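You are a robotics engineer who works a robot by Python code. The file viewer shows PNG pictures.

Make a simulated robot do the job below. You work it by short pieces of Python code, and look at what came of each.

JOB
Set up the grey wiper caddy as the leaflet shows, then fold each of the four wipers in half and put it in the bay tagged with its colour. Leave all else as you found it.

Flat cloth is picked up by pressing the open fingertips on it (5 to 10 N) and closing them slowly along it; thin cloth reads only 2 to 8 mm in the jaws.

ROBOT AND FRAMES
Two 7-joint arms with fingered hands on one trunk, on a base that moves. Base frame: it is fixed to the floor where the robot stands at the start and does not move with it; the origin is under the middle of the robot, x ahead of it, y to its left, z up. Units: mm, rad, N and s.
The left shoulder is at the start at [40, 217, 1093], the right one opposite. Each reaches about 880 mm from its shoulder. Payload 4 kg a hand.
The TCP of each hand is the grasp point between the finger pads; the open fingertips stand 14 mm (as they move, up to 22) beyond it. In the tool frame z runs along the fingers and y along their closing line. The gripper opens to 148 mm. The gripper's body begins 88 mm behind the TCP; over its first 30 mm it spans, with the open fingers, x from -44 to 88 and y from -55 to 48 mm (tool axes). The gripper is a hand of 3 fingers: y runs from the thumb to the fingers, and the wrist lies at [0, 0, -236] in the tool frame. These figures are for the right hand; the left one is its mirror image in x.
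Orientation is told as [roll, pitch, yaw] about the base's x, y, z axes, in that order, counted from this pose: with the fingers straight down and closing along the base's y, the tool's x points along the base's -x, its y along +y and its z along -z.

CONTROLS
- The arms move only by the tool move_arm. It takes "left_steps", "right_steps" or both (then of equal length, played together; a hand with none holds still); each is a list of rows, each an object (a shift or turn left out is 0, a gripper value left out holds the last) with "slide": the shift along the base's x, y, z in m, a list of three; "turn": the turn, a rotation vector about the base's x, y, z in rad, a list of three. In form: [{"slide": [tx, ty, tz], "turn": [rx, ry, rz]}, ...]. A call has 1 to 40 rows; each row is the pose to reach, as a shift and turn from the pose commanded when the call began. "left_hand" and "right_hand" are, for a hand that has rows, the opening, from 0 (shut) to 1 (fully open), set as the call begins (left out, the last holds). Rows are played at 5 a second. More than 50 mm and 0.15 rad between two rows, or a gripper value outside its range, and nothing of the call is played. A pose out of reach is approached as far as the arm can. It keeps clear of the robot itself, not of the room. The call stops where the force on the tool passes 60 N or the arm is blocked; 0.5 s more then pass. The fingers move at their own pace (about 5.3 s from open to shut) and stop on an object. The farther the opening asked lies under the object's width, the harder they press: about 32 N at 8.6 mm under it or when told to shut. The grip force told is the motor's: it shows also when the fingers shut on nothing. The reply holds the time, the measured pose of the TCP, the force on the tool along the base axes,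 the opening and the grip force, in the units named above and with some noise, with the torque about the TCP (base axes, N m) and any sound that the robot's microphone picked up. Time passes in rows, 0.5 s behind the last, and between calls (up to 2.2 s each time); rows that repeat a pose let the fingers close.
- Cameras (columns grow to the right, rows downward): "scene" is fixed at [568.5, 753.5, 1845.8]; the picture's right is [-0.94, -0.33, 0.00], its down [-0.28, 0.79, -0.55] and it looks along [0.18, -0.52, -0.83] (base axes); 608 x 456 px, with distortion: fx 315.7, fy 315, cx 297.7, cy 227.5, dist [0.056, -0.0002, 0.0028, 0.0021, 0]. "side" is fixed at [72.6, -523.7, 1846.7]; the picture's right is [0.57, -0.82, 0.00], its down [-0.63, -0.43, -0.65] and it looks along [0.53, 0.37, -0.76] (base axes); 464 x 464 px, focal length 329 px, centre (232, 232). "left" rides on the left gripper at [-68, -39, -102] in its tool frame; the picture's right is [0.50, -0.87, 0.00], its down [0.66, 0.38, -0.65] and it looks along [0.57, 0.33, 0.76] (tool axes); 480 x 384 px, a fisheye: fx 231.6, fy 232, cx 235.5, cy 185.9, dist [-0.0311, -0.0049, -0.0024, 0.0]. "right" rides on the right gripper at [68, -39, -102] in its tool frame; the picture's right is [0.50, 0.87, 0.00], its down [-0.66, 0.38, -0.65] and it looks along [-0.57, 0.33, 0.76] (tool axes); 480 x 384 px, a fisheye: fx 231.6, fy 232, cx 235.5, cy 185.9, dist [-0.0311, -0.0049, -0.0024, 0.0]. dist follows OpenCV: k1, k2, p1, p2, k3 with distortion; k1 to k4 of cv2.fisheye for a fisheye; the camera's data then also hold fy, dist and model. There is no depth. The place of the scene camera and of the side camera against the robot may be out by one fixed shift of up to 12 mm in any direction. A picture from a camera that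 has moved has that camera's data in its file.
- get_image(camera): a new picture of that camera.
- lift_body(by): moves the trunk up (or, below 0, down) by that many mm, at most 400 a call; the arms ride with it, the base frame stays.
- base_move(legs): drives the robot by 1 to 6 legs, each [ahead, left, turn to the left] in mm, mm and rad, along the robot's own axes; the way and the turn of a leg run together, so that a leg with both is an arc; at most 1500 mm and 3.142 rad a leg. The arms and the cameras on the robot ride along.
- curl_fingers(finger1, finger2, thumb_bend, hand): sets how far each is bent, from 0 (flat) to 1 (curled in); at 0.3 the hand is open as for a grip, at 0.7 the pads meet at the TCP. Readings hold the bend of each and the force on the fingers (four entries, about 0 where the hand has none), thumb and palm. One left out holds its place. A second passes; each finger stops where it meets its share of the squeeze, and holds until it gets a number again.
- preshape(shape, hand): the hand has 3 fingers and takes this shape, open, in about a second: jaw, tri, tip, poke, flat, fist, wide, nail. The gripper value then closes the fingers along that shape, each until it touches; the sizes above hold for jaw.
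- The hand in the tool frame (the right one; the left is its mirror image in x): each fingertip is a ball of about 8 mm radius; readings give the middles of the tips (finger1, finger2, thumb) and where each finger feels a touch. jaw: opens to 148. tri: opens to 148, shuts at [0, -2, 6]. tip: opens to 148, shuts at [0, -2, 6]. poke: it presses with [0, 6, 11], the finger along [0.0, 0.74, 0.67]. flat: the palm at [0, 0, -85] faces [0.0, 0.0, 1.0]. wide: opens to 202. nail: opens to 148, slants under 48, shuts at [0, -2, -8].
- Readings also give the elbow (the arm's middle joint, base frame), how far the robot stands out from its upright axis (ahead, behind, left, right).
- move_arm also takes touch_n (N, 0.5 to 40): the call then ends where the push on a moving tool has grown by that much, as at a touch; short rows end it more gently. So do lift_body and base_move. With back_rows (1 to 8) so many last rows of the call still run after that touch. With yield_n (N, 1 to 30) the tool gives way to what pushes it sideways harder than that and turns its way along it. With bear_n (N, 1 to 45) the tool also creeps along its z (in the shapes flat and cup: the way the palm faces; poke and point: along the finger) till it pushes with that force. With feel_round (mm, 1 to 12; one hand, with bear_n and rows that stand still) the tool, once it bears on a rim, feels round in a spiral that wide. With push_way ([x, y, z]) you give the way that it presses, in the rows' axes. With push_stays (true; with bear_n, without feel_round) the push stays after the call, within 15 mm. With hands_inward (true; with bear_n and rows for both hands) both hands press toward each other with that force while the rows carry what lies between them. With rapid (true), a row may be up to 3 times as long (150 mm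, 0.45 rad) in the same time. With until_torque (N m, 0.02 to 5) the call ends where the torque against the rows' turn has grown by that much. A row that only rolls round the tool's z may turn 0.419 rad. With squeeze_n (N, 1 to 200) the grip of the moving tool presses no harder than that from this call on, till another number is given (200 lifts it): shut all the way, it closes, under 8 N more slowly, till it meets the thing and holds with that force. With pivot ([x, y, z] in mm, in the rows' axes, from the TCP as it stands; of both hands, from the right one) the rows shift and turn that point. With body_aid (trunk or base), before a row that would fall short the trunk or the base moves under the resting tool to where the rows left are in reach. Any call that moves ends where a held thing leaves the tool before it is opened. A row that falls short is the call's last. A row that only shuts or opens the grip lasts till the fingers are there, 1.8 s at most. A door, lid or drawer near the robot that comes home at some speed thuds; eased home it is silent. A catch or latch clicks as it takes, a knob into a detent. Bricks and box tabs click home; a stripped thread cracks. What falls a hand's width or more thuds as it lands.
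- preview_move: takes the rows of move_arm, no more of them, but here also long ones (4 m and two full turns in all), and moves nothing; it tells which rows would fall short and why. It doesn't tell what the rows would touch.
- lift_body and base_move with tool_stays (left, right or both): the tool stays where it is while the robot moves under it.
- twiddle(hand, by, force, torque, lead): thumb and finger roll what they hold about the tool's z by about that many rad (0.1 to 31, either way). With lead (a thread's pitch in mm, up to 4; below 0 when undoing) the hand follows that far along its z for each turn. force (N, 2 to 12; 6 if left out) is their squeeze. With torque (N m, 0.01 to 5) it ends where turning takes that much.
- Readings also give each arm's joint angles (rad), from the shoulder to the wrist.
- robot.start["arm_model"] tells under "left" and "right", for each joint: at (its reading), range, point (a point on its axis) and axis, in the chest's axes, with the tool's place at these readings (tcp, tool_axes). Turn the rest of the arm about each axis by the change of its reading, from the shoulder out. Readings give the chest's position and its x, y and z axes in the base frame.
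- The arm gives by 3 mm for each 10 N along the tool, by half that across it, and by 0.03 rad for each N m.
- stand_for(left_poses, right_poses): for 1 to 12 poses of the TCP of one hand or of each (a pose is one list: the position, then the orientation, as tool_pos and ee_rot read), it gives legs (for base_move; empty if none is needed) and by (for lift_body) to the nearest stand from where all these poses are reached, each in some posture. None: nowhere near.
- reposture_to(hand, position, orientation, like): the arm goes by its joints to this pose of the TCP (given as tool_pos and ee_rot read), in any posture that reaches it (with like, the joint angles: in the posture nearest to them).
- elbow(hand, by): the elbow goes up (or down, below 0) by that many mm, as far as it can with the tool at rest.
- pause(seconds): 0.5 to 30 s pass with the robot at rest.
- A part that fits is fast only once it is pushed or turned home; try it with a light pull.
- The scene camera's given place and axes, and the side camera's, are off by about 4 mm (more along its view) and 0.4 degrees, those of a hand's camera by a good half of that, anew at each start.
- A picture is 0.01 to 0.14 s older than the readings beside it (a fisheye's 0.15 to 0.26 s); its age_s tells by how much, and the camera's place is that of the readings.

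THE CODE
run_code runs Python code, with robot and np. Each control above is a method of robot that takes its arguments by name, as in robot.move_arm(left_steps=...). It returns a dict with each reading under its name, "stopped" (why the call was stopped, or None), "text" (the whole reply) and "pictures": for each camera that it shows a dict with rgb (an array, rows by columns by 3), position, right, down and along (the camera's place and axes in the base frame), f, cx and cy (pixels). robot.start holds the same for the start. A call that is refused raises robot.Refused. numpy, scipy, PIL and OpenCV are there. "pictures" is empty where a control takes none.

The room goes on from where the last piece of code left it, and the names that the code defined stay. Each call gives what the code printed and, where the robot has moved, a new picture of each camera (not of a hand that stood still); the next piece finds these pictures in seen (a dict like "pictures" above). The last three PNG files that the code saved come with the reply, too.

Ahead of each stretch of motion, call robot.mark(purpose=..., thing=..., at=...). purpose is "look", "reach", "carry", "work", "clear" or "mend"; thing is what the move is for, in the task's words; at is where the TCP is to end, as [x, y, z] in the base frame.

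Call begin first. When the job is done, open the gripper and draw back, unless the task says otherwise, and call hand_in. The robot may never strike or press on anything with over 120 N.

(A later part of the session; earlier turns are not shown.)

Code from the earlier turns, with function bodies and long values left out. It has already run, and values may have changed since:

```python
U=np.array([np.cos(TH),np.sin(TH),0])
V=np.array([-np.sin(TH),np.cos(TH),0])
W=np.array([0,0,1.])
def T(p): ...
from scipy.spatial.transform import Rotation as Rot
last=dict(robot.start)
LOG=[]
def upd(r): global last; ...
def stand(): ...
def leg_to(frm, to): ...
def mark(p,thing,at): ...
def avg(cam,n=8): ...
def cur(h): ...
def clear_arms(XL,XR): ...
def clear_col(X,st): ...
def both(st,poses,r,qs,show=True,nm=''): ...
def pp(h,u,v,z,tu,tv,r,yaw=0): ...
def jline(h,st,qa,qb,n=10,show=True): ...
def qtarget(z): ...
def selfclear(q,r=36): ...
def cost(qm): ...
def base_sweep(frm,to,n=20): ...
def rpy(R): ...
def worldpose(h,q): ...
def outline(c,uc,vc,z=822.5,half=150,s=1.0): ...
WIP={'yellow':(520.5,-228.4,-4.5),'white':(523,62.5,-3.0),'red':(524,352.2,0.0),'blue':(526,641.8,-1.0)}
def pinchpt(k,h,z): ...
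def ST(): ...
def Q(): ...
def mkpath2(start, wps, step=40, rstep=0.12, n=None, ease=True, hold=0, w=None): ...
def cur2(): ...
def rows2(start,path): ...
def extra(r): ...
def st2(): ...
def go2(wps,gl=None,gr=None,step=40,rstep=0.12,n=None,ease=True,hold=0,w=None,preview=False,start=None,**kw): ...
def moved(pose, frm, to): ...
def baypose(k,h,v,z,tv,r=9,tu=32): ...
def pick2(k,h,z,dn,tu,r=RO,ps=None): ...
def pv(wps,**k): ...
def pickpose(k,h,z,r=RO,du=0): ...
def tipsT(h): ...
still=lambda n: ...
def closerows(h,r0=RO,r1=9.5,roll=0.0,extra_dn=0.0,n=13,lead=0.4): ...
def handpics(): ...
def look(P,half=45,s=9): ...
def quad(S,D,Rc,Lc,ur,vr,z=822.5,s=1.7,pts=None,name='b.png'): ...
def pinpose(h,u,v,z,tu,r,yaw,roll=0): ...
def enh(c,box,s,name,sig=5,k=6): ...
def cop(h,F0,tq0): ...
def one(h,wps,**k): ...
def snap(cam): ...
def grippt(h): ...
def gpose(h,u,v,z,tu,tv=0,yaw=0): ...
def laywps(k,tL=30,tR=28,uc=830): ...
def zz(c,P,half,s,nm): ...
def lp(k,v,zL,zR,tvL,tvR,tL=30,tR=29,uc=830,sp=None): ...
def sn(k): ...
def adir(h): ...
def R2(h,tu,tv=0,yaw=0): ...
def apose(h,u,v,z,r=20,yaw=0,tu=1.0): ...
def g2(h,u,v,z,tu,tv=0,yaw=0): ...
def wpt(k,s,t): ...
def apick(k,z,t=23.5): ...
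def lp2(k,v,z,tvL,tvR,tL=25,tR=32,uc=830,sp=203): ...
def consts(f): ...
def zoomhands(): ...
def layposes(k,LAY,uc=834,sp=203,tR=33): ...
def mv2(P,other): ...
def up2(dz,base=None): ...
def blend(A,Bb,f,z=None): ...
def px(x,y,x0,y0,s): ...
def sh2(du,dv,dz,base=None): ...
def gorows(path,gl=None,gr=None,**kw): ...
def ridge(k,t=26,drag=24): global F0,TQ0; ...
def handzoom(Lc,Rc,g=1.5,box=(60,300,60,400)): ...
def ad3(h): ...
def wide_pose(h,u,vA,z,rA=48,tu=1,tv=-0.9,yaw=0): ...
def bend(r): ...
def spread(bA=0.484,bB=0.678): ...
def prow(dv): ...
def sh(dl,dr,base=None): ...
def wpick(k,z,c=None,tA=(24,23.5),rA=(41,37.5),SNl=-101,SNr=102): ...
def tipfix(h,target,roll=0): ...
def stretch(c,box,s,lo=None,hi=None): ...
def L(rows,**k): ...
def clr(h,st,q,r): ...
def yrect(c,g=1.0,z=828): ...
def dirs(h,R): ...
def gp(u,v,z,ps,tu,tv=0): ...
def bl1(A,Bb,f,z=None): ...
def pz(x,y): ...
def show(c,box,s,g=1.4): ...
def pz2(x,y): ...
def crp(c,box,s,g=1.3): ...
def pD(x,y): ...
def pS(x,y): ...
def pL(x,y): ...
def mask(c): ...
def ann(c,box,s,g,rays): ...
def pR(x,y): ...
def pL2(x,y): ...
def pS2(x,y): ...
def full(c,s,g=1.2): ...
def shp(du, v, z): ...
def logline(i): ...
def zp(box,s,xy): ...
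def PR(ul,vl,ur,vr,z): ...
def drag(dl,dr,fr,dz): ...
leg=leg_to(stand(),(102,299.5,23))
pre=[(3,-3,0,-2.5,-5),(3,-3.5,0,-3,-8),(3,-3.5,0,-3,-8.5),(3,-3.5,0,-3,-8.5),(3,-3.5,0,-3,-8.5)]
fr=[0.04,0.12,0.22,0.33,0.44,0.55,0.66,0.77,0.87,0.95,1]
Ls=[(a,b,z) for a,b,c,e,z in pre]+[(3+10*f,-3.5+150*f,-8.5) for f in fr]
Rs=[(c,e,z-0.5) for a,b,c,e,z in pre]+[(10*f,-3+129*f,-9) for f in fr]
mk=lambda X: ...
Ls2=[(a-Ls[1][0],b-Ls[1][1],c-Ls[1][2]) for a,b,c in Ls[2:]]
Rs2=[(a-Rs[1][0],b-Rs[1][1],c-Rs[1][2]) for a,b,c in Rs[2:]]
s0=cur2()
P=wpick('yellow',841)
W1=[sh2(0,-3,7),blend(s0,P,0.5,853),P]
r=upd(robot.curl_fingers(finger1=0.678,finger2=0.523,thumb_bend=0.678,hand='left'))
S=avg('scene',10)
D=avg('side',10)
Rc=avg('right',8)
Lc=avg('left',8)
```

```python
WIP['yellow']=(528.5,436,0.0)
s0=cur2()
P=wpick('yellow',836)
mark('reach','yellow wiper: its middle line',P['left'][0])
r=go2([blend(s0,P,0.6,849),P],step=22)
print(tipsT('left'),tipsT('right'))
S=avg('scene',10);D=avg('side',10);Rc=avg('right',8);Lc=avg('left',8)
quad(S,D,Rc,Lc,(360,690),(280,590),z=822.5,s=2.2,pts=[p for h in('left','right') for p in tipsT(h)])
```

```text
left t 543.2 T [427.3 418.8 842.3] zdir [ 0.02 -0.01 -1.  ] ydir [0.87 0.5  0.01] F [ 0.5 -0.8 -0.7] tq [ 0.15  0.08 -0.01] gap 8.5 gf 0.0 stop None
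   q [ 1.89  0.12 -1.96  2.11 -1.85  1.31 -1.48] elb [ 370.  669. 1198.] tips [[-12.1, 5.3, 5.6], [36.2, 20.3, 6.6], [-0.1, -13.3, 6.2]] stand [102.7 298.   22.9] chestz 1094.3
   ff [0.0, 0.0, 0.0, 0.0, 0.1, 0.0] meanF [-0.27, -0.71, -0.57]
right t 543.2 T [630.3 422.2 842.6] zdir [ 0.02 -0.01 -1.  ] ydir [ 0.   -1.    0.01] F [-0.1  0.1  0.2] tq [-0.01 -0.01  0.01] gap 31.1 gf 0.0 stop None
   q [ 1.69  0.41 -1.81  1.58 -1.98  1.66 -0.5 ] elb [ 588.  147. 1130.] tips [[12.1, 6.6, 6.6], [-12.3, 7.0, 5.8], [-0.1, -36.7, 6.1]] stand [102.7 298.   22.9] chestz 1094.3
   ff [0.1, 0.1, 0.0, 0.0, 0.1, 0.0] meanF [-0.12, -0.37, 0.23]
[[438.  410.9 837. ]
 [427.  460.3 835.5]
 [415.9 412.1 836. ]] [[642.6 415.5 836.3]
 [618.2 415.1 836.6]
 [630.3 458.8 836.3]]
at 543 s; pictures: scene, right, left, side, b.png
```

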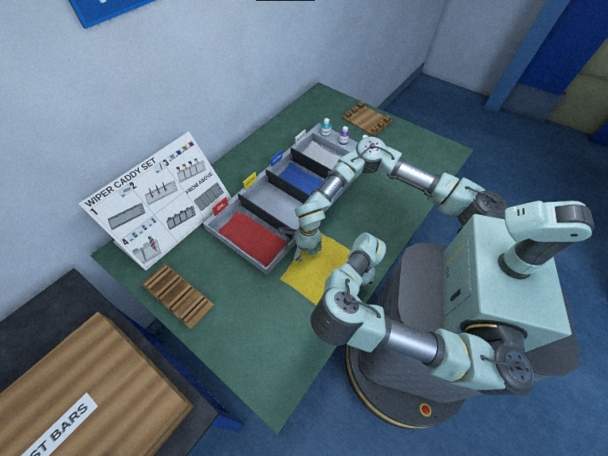

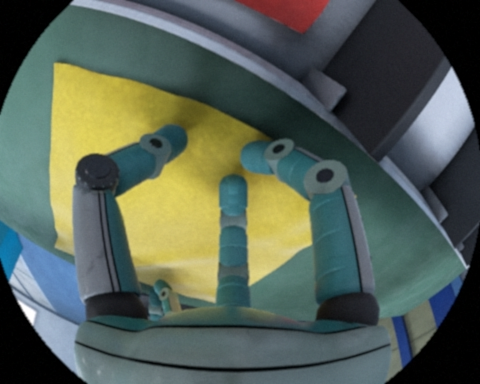

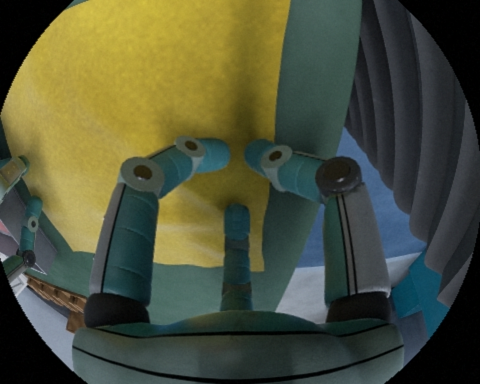

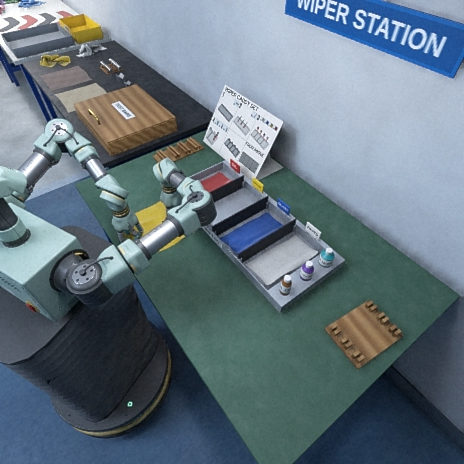

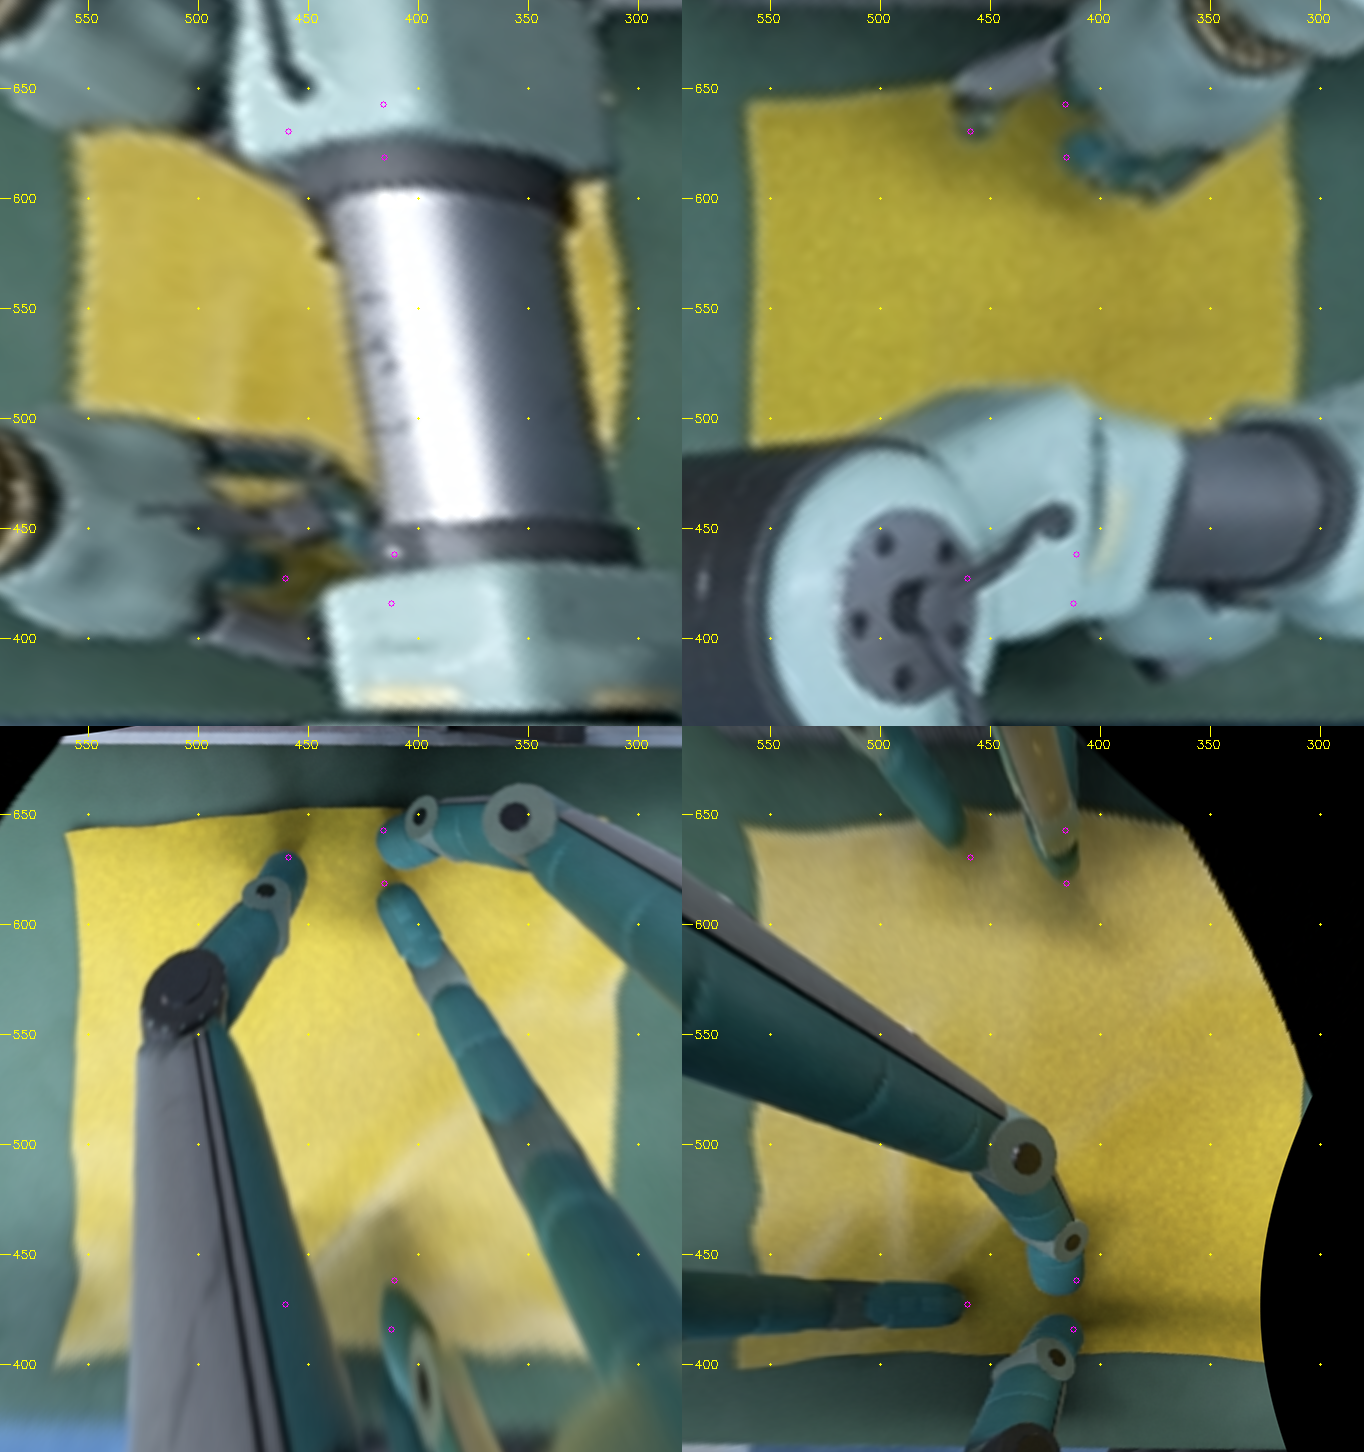

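```python
def Rof(e): 
    return Rot.from_euler('xyz',e).as_matrix()@np.diag([-1,1,-1])
print(np.abs(Rof(last['left_ee_rot'])-cur('left')[1]).max())
def tl(i):
    l=LOG[i];o=[]
    for h in('left','right'):
        R=Rof(l[h+'_ee_rot']);p=np.array(l[h+'_tool_pos'])
        t=np.array([T(p+R@np.array(x)) for x in l[h+'_fingertips']])
        o.append('%s tcp %s tv %s tz %s F %s b %s'%(h[0],T(p)[1:].round(1),t[:,1].round(0),t[:,2].round(1),T(l[h+'_contact_force']).round(1),l[h+'_bend']))
    print(i,' | '.join(o))
for i in list(range(157,166))+list(range(173,186)): tl(i)
```

```text
0.0011068306576889255
157 l tcp [669.7 844.2] tv [663. 710. 663.] tz [838.5 837.7 837.9] F [ 0.3 -0.5 -0.3] b [0.67, 0.52, 0.67] | r tcp [667.7 846.1] tv [661. 661. 705.] tz [841.2 839.7 839.2] F [-0.1  0.8 -0.9] b [0.67, 0.67, 0.55]
158 l tcp [669.2 835.8] tv [662. 711. 662.] tz [830.1 829.7 829.5] F [ 0.4 -1.   6.8] b [0.67, 0.52, 0.67] | r tcp [668.6 835.9] tv [662. 662. 706.] tz [831.  829.4 829.2] F [ 0.3 -0.5  5.8] b [0.67, 0.67, 0.55]
159 l tcp [669.3 835.8] tv [662. 711. 663.] tz [830.1 829.6 829.5] F [ 0.8 -2.4  7.5] b [0.67, 0.52, 0.67] | r tcp [671.6 836.8] tv [665. 665. 696.] tz [831.9 830.2 829.7] F [0.3 5.2 5.9] b [0.67, 0.67, 0.63]
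160 l tcp [674.1 837.9] tv [667. 710. 667.] tz [832.1 829.2 831.5] F [ 0.6  7.4 13.4] b [0.67, 0.55, 0.67] | r tcp [672.3 836.8] tv [665. 665. 695.] tz [831.9 830.2 828.9] F [0.5 4.4 5.7] b [0.67, 0.67, 0.63]
161 l tcp [673.5 837.8] tv [667. 703. 667.] tz [832.  828.9 831.4] F [0.6 6.  9.9] b [0.67, 0.58, 0.67] | r tcp [672.  836.8] tv [665. 665. 694.] tz [831.9 830.2 828.9] F [-0.1  5.   5.7] b [0.67, 0.67, 0.63]
162 l tcp [671.4 836.2] tv [664. 690. 665.] tz [830.5 829.4 829.9] F [0.8 1.6 3.2] b [0.67, 0.64, 0.67] | r tcp [671.6 836.8] tv [665. 665. 694.] tz [831.8 830.3 828.9] F [0.3 4.6 5.6] b [0.67, 0.67, 0.63]
163 l tcp [670.9 836.1] tv [664. 688. 664.] tz [830.4 830.5 829.8] F [0.8 1.4 2.9] b [0.67, 0.65, 0.67] | r tcp [670.3 836.7] tv [665. 664. 681.] tz [830.6 829.4 830.1] F [-0.3  2.1  6.9] b [0.68, 0.68, 0.69]
164 l tcp [671.4 837.1] tv [667. 685. 668.] tz [830.5 829.7 832.1] F [0.5 2.  5.3] b [0.69, 0.66, 0.71] | r tcp [670.3 836.7] tv [664. 664. 681.] tz [830.6 829.4 830.1] F [-0.5  1.8  6.3] b [0.68, 0.68, 0.69]
165 l tcp [669.7 884.6] tv [665. 683. 667.] tz [878.  878.1 879.6] F [ 0.5 -0.6 -0.4] b [0.69, 0.67, 0.71] | r tcp [668.1 882.6] tv [662. 662. 677.] tz [876.5 875.3 876.6] F [-0.4  0.3 -0.3] b [0.68, 0.68, 0.69]
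173 l tcp [ 52.5 904.7] tv [46. 93. 46.] tz [898.8 898.3 898.2] F [ 1.1 -1.3 -0.6] b [0.67, 0.52, 0.67] | r tcp [ 43.2 905.6] tv [36. 37. 81.] tz [900.  899.5 899.4] F [-0.2  1.2 -1.1] b [0.67, 0.67, 0.54]
174 l tcp [ 50.7 840.8] tv [44. 92. 45.] tz [834.9 834.4 834.3] F [ 0.7 -0.9 -1. ] b [0.67, 0.52, 0.67] | r tcp [ 40.6 839.7] tv [33. 34. 78.] tz [834.1 833.6 833.5] F [-0.5  0.7 -0.2] b [0.67, 0.67, 0.54]
175 l tcp [ 50.2 835.9] tv [43. 91. 44.] tz [830.  829.9 829.4] F [-0.7 -0.7  5.9] b [0.67, 0.52, 0.67] | r tcp [ 40.4 836. ] tv [33. 34. 78.] tz [830.4 829.9 829.8] F [-0.7 -0.1  4.2] b [0.67, 0.67, 0.54]
176 l tcp [ 50.4 835.9] tv [43. 91. 44.] tz [830.  829.8 829.4] F [-0.9 -1.3  5.7] b [0.67, 0.52, 0.67] | r tcp [ 41.8 836.3] tv [34. 35. 63.] tz [830.7 830.1 830.4] F [0.1 2.5 2.6] b [0.67, 0.67, 0.63]
177 l tcp [ 54.8 839.3] tv [48. 88. 49.] tz [833.3 830.  832.6] F [ 0.   9.1 13.9] b [0.67, 0.55, 0.67] | r tcp [ 42.4 836.2] tv [35. 36. 64.] tz [830.6 830.1 830.3] F [0.3 1.7 2.8] b [0.67, 0.67, 0.64]
178 l tcp [ 51.1 836.5] tv [44. 69. 45.] tz [830.6 830.6 829.9] F [1.2 1.4 1.8] b [0.67, 0.65, 0.67] | r tcp [ 41.6 836.2] tv [34. 35. 63.] tz [830.5 830.1 830.3] F [0.  2.8 2.2] b [0.67, 0.67, 0.64]
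179 l tcp [ 43.8 851.3] tv [37. 60. 38.] tz [845.4 844.7 844.8] F [ 0.2 -1.3 -0.7] b [0.67, 0.66, 0.67] | r tcp [ 41.7 836.2] tv [34. 35. 62.] tz [830.5 830.1 830. ] F [0.  1.6 1. ] b [0.67, 0.67, 0.64]
180 l tcp [ 43.9 851.2] tv [37. 79. 38.] tz [845.3 844.8 844.7] F [ 0.3 -1.4 -0.6] b [0.67, 0.55, 0.67] | r tcp [ 41.6 836.2] tv [34. 35. 62.] tz [830.5 830.1 829.9] F [0.  1.2 0.8] b [0.67, 0.67, 0.64]
181 l tcp [ 41.6 836.6] tv [35. 78. 36.] tz [830.7 829.8 830.1] F [ 1.3 -0.6  0.9] b [0.67, 0.55, 0.67] | r tcp [ 41.6 836.2] tv [34. 35. 62.] tz [830.5 830.1 829.9] F [0.2 1.3 0.8] b [0.67, 0.67, 0.64]
182 l tcp [ 42.8 837.2] tv [36. 64. 37.] tz [831.3 830.4 830.7] F [0.4 2.2 4.2] b [0.67, 0.62, 0.67] | r tcp [ 41.9 836.2] tv [35. 35. 62.] tz [830.5 830.1 829.9] F [-0.5  1.   0.4] b [0.67, 0.67, 0.64]
183 l tcp [ 42.5 837. ] tv [36. 64. 37.] tz [831.1 830.  830.5] F [1.  1.4 3.4] b [0.67, 0.63, 0.67] | r tcp [ 41.7 837.1] tv [35. 37. 51.] tz [830.5 830.4 831. ] F [-0.7  0.2  2.6] b [0.68, 0.68, 0.69]
184 l tcp [ 43.4 838.2] tv [37. 57. 40.] tz [831.8 830.2 833.3] F [1.1 3.2 6.7] b [0.68, 0.65, 0.71] | r tcp [ 41.9 837.1] tv [36. 37. 51.] tz [830.5 830.4 830.5] F [-0.6 -0.2  2.8] b [0.68, 0.68, 0.69]
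185 l tcp [ 41.4 881.2] tv [35. 54. 38.] tz [874.8 873.2 876.3] F [ 1.1 -0.4 -0.8] b [0.69, 0.67, 0.7] | r tcp [ 41.  881.4] tv [35. 36. 50.] tz [874.8 874.7 874.8] F [-0.5  1.2 -1.2] b [0.68, 0.68, 0.69]
at 543 s; pictures: none, as the robot has not moved
```

```python
mark('work','yellow wiper: pinch it up along its middle line',cur('left')[0]-np.array([0,0,4.3]))
r=gorows([sh((0,0,-2.5),(0,0,-3.5)),sh((0,0,-4.0),(0,0,-5.8))]+[sh((0,0,-4.3),(0,0,-6.3))]*3)
print(tipsT('left'),tipsT('right'))
```

```text
left t 544.3 T [427.3 418.7 838.1] zdir [ 0.02 -0.01 -1.  ] ydir [0.87 0.5  0.01] F [-0.2 -0.4  0.1] tq [ 0.08 -0.04  0.01] gap 8.5 gf 0.0 stop None
   q [ 1.88  0.11 -1.97  2.11 -1.86  1.3  -1.47] elb [ 371.  668. 1195.] tips [[-12.1, 5.3, 5.6], [36.2, 20.3, 6.6], [-0.1, -13.3, 6.2]] stand [102.7 298.   22.9] chestz 1094.3
   ff [0.0, 0.0, 0.0, 0.0, 0.0, 0.0] meanF [-0.24, -0.3, 0.1]
right t 544.3 T [630.6 421.5 836.7] zdir [ 0.02 -0.01 -1.  ] ydir [ 0.   -1.    0.01] F [-0.4 -0.3 -0.5] tq [ 0.04 -0.07  0.02] gap 31.1 gf 0.2 stop None
   q [ 1.68  0.41 -1.81  1.58 -1.99  1.65 -0.5 ] elb [ 588.  147. 1127.] tips [[12.1, 6.6, 6.6], [-12.3, 7.0, 5.8], [-0.1, -36.7, 6.1]] stand [102.7 298.   22.9] chestz 1094.3
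   ff [0.0, 0.1, 0.1, 0.0, 0.0, 0.0] meanF [-0.56, -0.12, -0.25]
[[438.  410.8 832.7]
 [427.  460.1 831.2]
 [415.9 411.9 831.7]] [[642.9 414.9 830.4]
 [618.5 414.5 830.7]
 [630.6 458.2 830.4]]
at 544 s; pictures: scene, right, left, side
```

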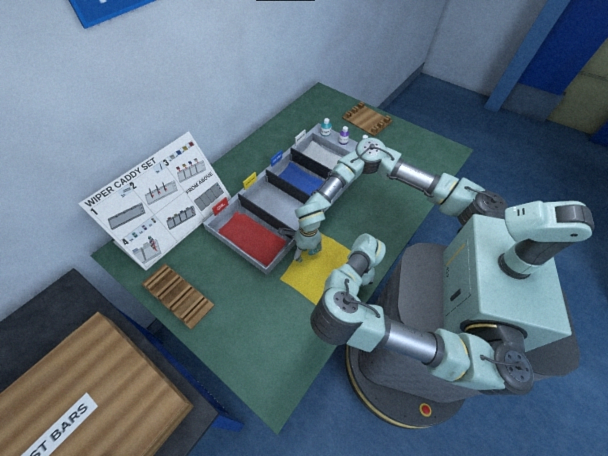

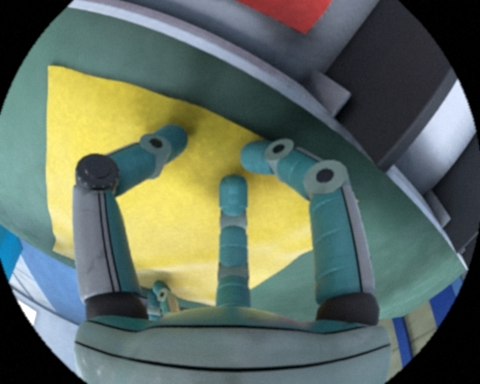

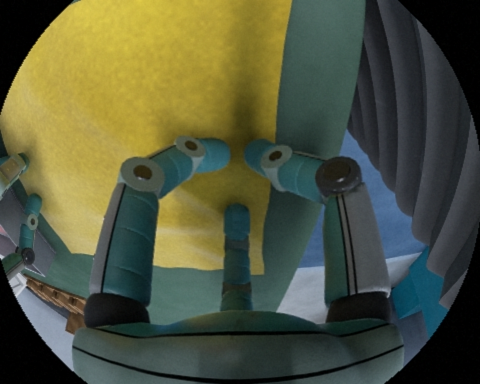

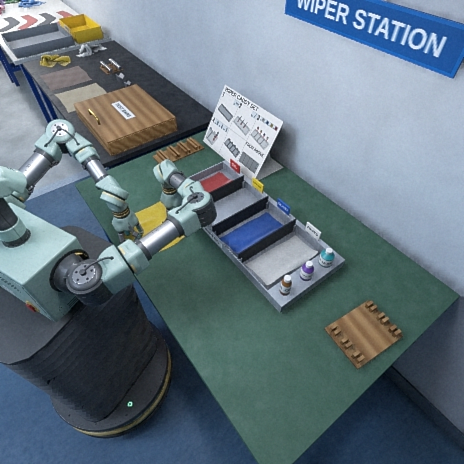

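```python
tA=tipsT('left')[1]
Pl=tipfix('left',(tA[0],tA[1],tA[2]-0.4),roll=0.6)
Pr=sh((0,0,0),(0,0,-2.0))['right']
r=gorows([{'left':Pl,'right':Pr}]*4)
print(tipsT('left'),tipsT('right'))
```

```text
left t 545.2 T [426.8 418.4 837.4] zdir [ 0.02  0.01 -1.  ] ydir [0.87 0.5  0.02] F [ 0.4 -1.3  1.2] tq [0.11 0.06 0.02] gap 8.1 gf 0.0 stop None
   q [ 1.88  0.1  -1.97  2.1  -1.86  1.31 -1.47] elb [ 372.  664. 1196.] tips [[-12.1, 5.3, 5.6], [35.2, 20.6, 6.4], [-0.1, -12.6, 6.3]] stand [102.7 298.   22.9] chestz 1094.4
   ff [0.0, 0.1, 0.1, 0.0, 0.0, 0.0] meanF [0.38, -1.25, 0.92]
right t 545.2 T [630.5 421.7 836. ] zdir [ 0.02 -0.   -1.  ] ydir [-0. -1.  0.] F [-0.7 -1.3  4.1] tq [ 0.07 -0.1  -0.01] gap 31.1 gf 0.0 stop None
   q [ 1.68  0.41 -1.81  1.58 -1.99  1.65 -0.5 ] elb [ 588.  147. 1126.] tips [[12.1, 6.6, 6.6], [-12.3, 7.0, 5.8], [-0.1, -36.7, 6.1]] stand [102.7 298.   22.9] chestz 1094.4
   ff [0.1, 0.0, 0.1, 0.0, 0.0, 0.1] meanF [-0.84, -0.96, 3.33]
[[437.6 410.6 831.9]
 [427.3 459.3 831.3]
 [416.1 412.1 830.8]] [[642.7 415.  829.7]
 [618.3 414.6 830. ]
 [630.5 458.3 829.8]]
at 545 s; pictures: scene, side
```

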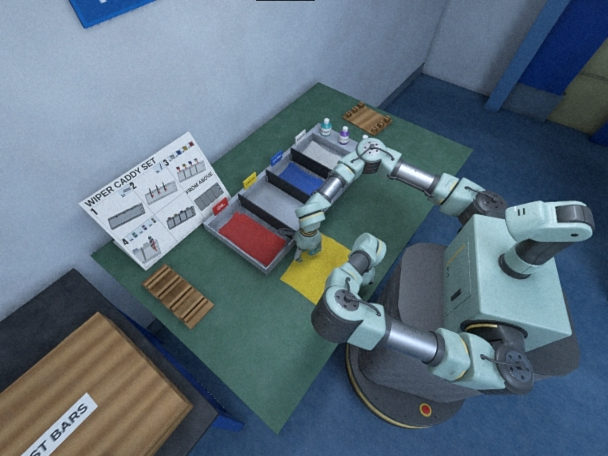

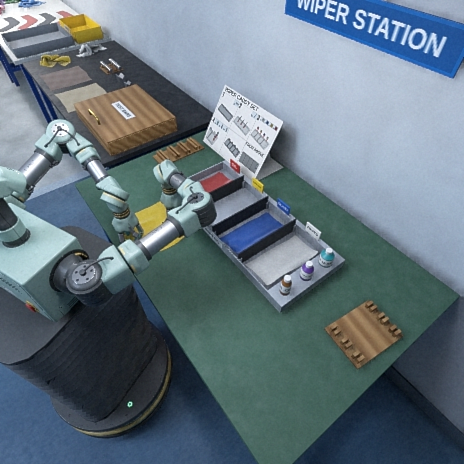

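```python
r=upd(robot.curl_fingers(thumb_bend=0.645,hand='right'));extra(r)
r=upd(robot.curl_fingers(finger2=0.655,hand='left'));extra(r)
tl(len(LOG)-2);tl(len(LOG)-1)
S=avg('scene',6);D=avg('side',6);Rc=avg('right',6);Lc=avg('left',6)
quad(S,D,Rc,Lc,(360,690),(280,590),z=822.5,s=2.2,pts=[p for h in('left','right') for p in tipsT(h)])
handzoom(Lc,Rc)
```

```text
217 l tcp [420.7 836.1] tv [413. 462. 414.] tz [830.6 830.  829.6] F [ 0.8 -1.6  1.5] b [0.67, 0.52, 0.67] | r tcp [422.7 836.5] tv [416. 416. 444.] tz [830.2 830.4 829.5] F [-0.3  1.9  3.5] b [0.67, 0.67, 0.63]
218 l tcp [420.9 836. ] tv [415. 440. 415.] tz [830.9 830.8 829.4] F [-0.2  0.3  1.4] b [0.67, 0.64, 0.67] | r tcp [422.8 836.5] tv [416. 416. 444.] tz [830.2 830.4 829.5] F [-0.4  1.8  3.3] b [0.67, 0.67, 0.64]
at 547 s; pictures: scene, right, side, b.png, h.png
```

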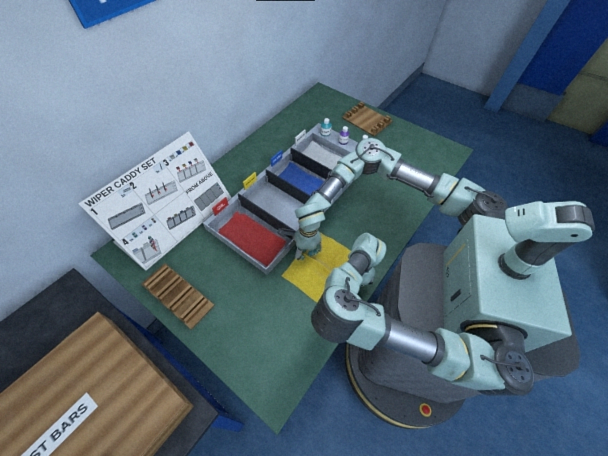

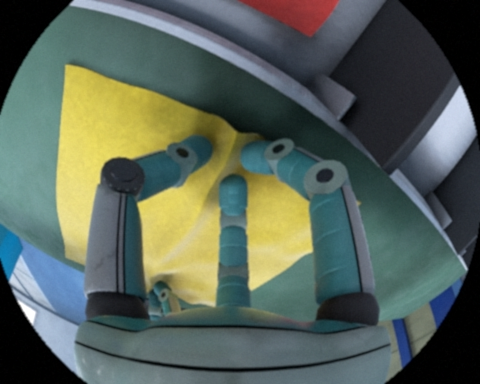

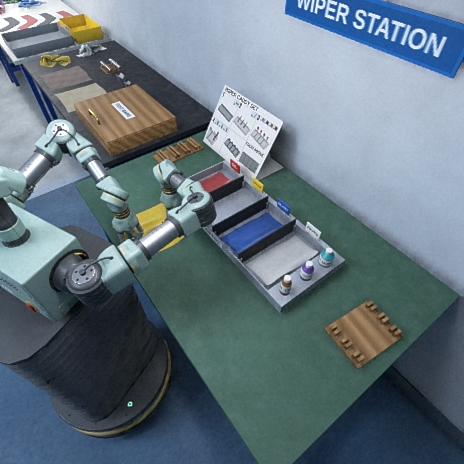

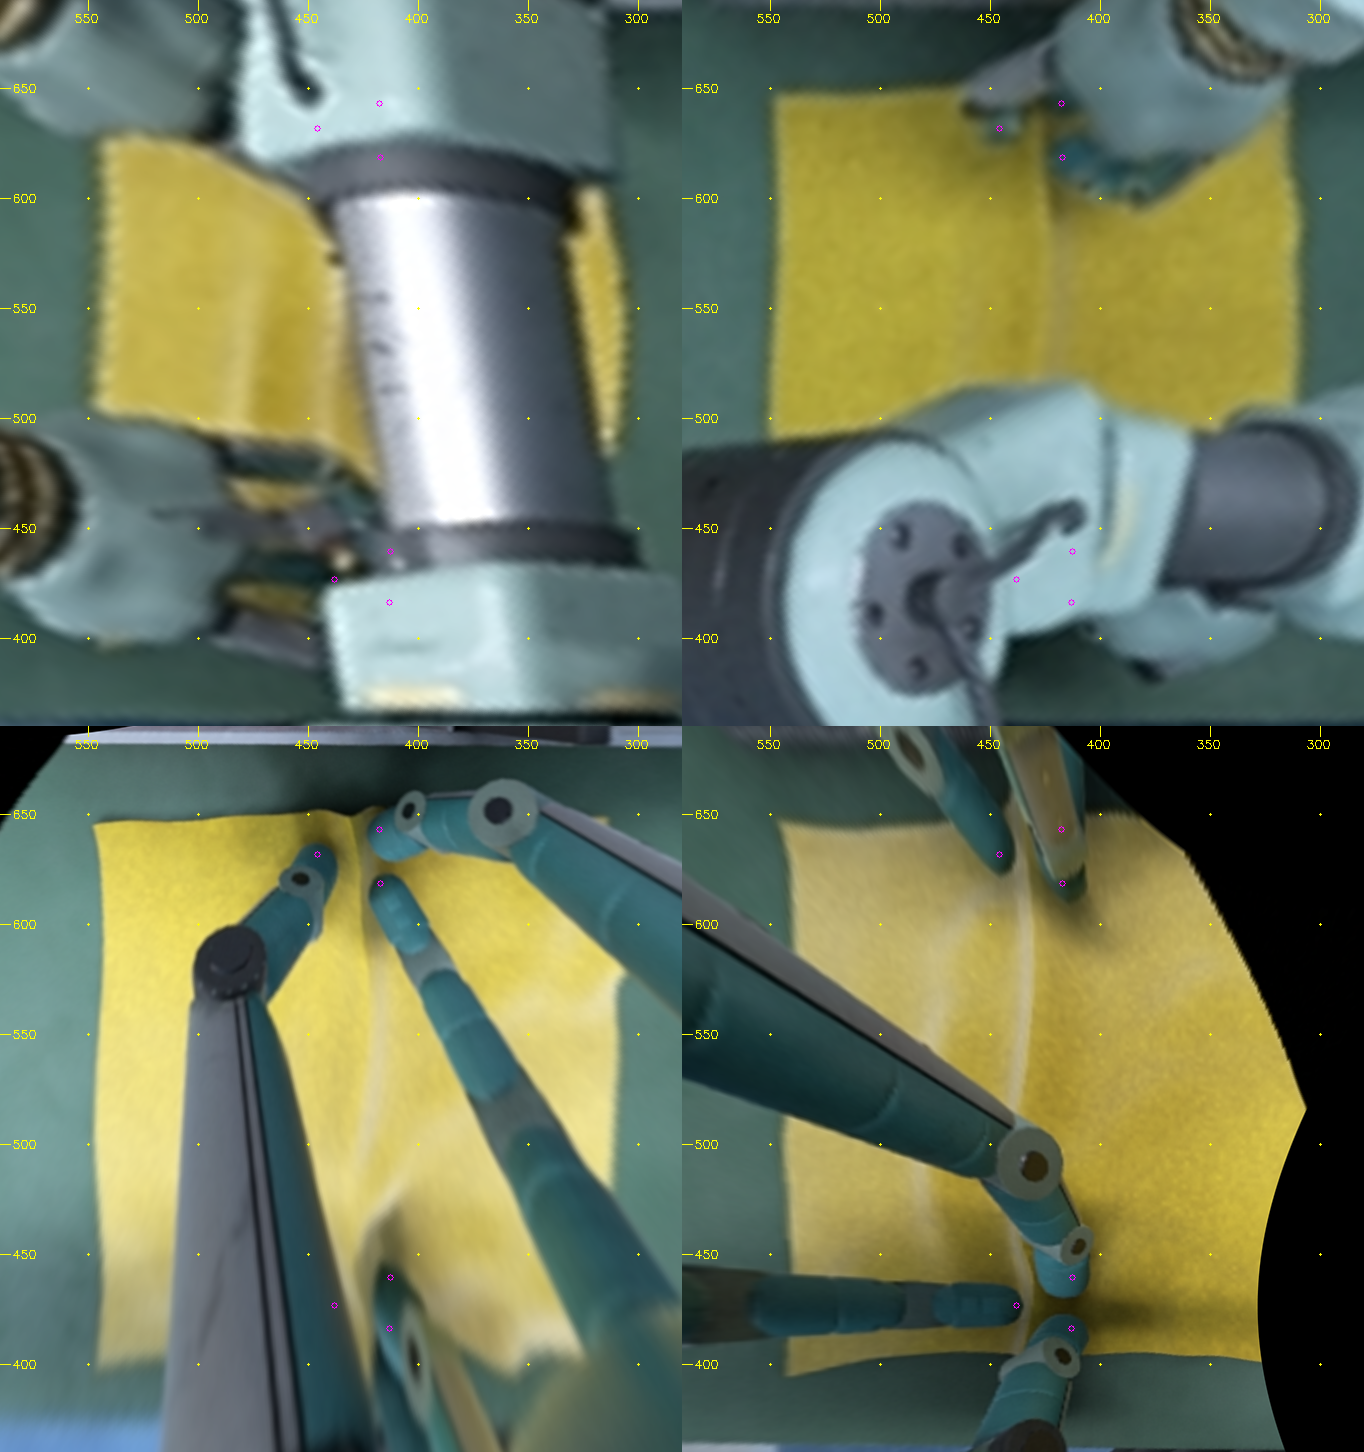

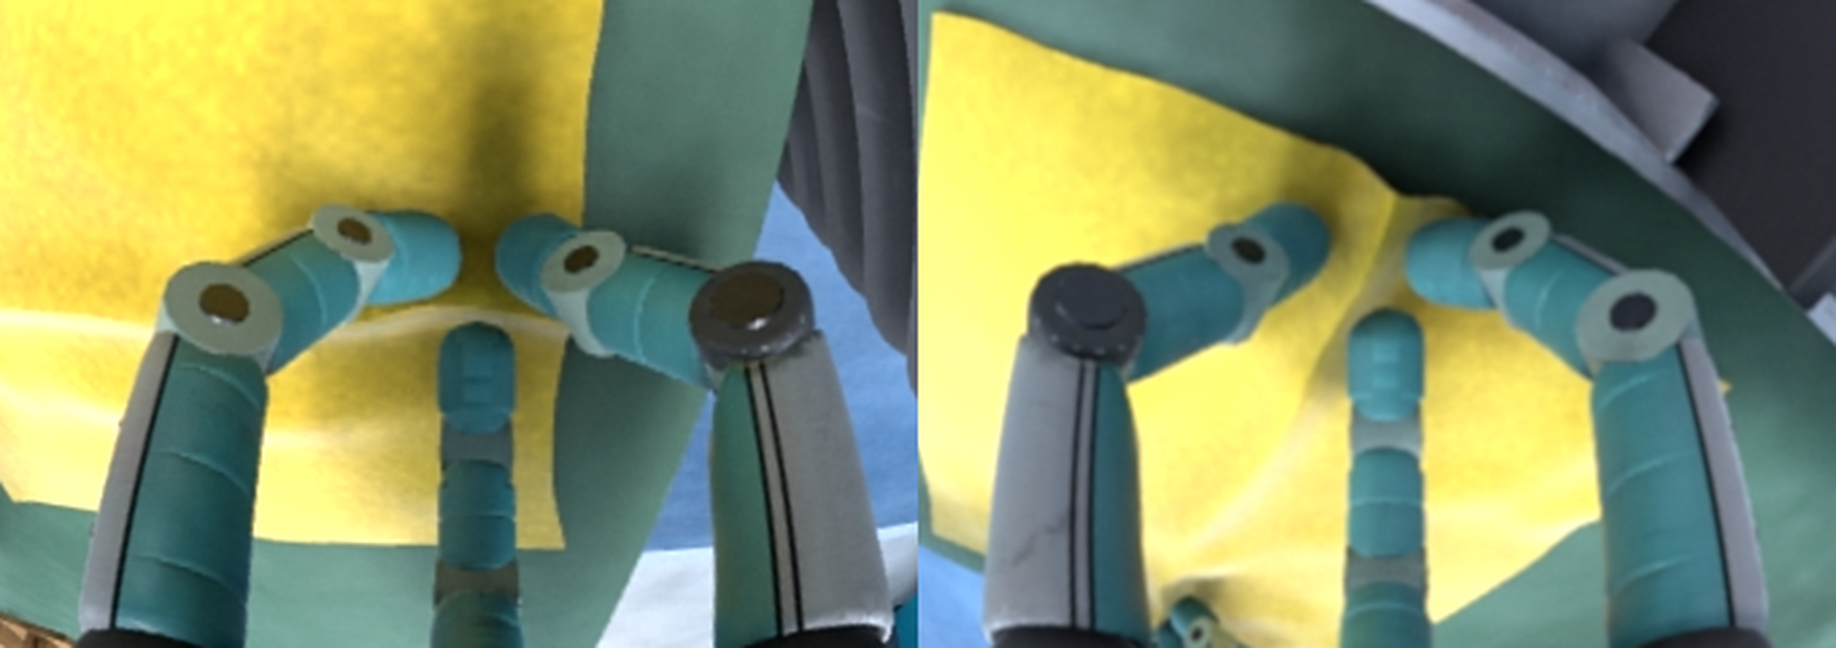

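```python
r=upd(robot.curl_fingers(finger1=0.708,finger2=0.708,thumb_bend=0.722,hand='right'));extra(r)
r=upd(robot.curl_fingers(finger1=0.708,finger2=0.708,thumb_bend=0.722,hand='left'));extra(r)
tl(len(LOG)-1)
mark('work','yellow wiper: lift its middle line so it folds in half',cur('left')[0]+np.array([0,0,46]))
r=gorows([sh2(0,0,z) for z in (1.2,2.4,4,7,13,22,33,46)])
print(tipsT('left'),tipsT('right'))
S=avg('scene',6);D=avg('side',6);Rc=avg('right',6);Lc=avg('left',6)
quad(S,D,Rc,Lc,(360,690),(280,590),z=822.5,s=2.2,pts=[p for h in('left','right') for p in tipsT(h)])
handzoom(Lc,Rc)
```

```text
220 l tcp [420.4 837.4] tv [415. 434. 417.] tz [831.7 829.  833.2] F [0.8 0.6 4.1] b [0.68, 0.66, 0.7] | r tcp [421.4 837. ] tv [415. 415. 431.] tz [830.3 829.7 831.5] F [-2.1 -0.3  5.6] b [0.68, 0.67, 0.69]
left t 551.3 T [426.7 418.8 883.3] zdir [ 0.02  0.01 -1.  ] ydir [0.87 0.5  0.02] F [ 0.7 -1.1 -1. ] tq [ 0.2   0.12 -0.01] gap 0.0 gf 0.1 stop None
   q [ 1.97  0.13 -1.9   2.1  -1.76  1.36 -1.54] elb [ 359.  669. 1228.] tips [[-9.4, 5.1, 5.8], [11.5, 7.0, 7.5], [0.3, -6.4, 4.1]] stand [102.7 298.   22.9] chestz 1094.3
   ff [0.1, 0.0, 0.0, 0.0, 0.0, 0.1] meanF [0.72, -0.1, 3.18]
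right t 551.3 T [631.  421.8 880.4] zdir [ 0.02 -0.01 -1.  ] ydir [ 0.   -1.    0.01] F [-0.6 -0.1 -1.1] tq [ 0.01 -0.1   0.  ] gap 3.3 gf 0.1 stop None
   q [ 1.76  0.41 -1.8   1.58 -1.94  1.72 -0.55] elb [ 584.  146. 1155.] tips [[9.0, 6.5, 6.9], [-10.5, 6.5, 7.1], [-0.4, -8.9, 5.9]] stand [102.7 298.   22.9] chestz 1094.3
   ff [0.1, 0.0, 0.0, 0.1, 0.1, 0.0] meanF [-2.14, 0.61, 5.53]
[[435.9 413.2 877.6]
 [427.2 432.3 875.9]
 [421.1 415.9 879.1]] [[640.1 415.3 873.7]
 [620.6 415.2 873.2]
 [630.7 430.7 874.4]]
at 551 s; pictures: scene, right, left, side, b.png, h.png
```

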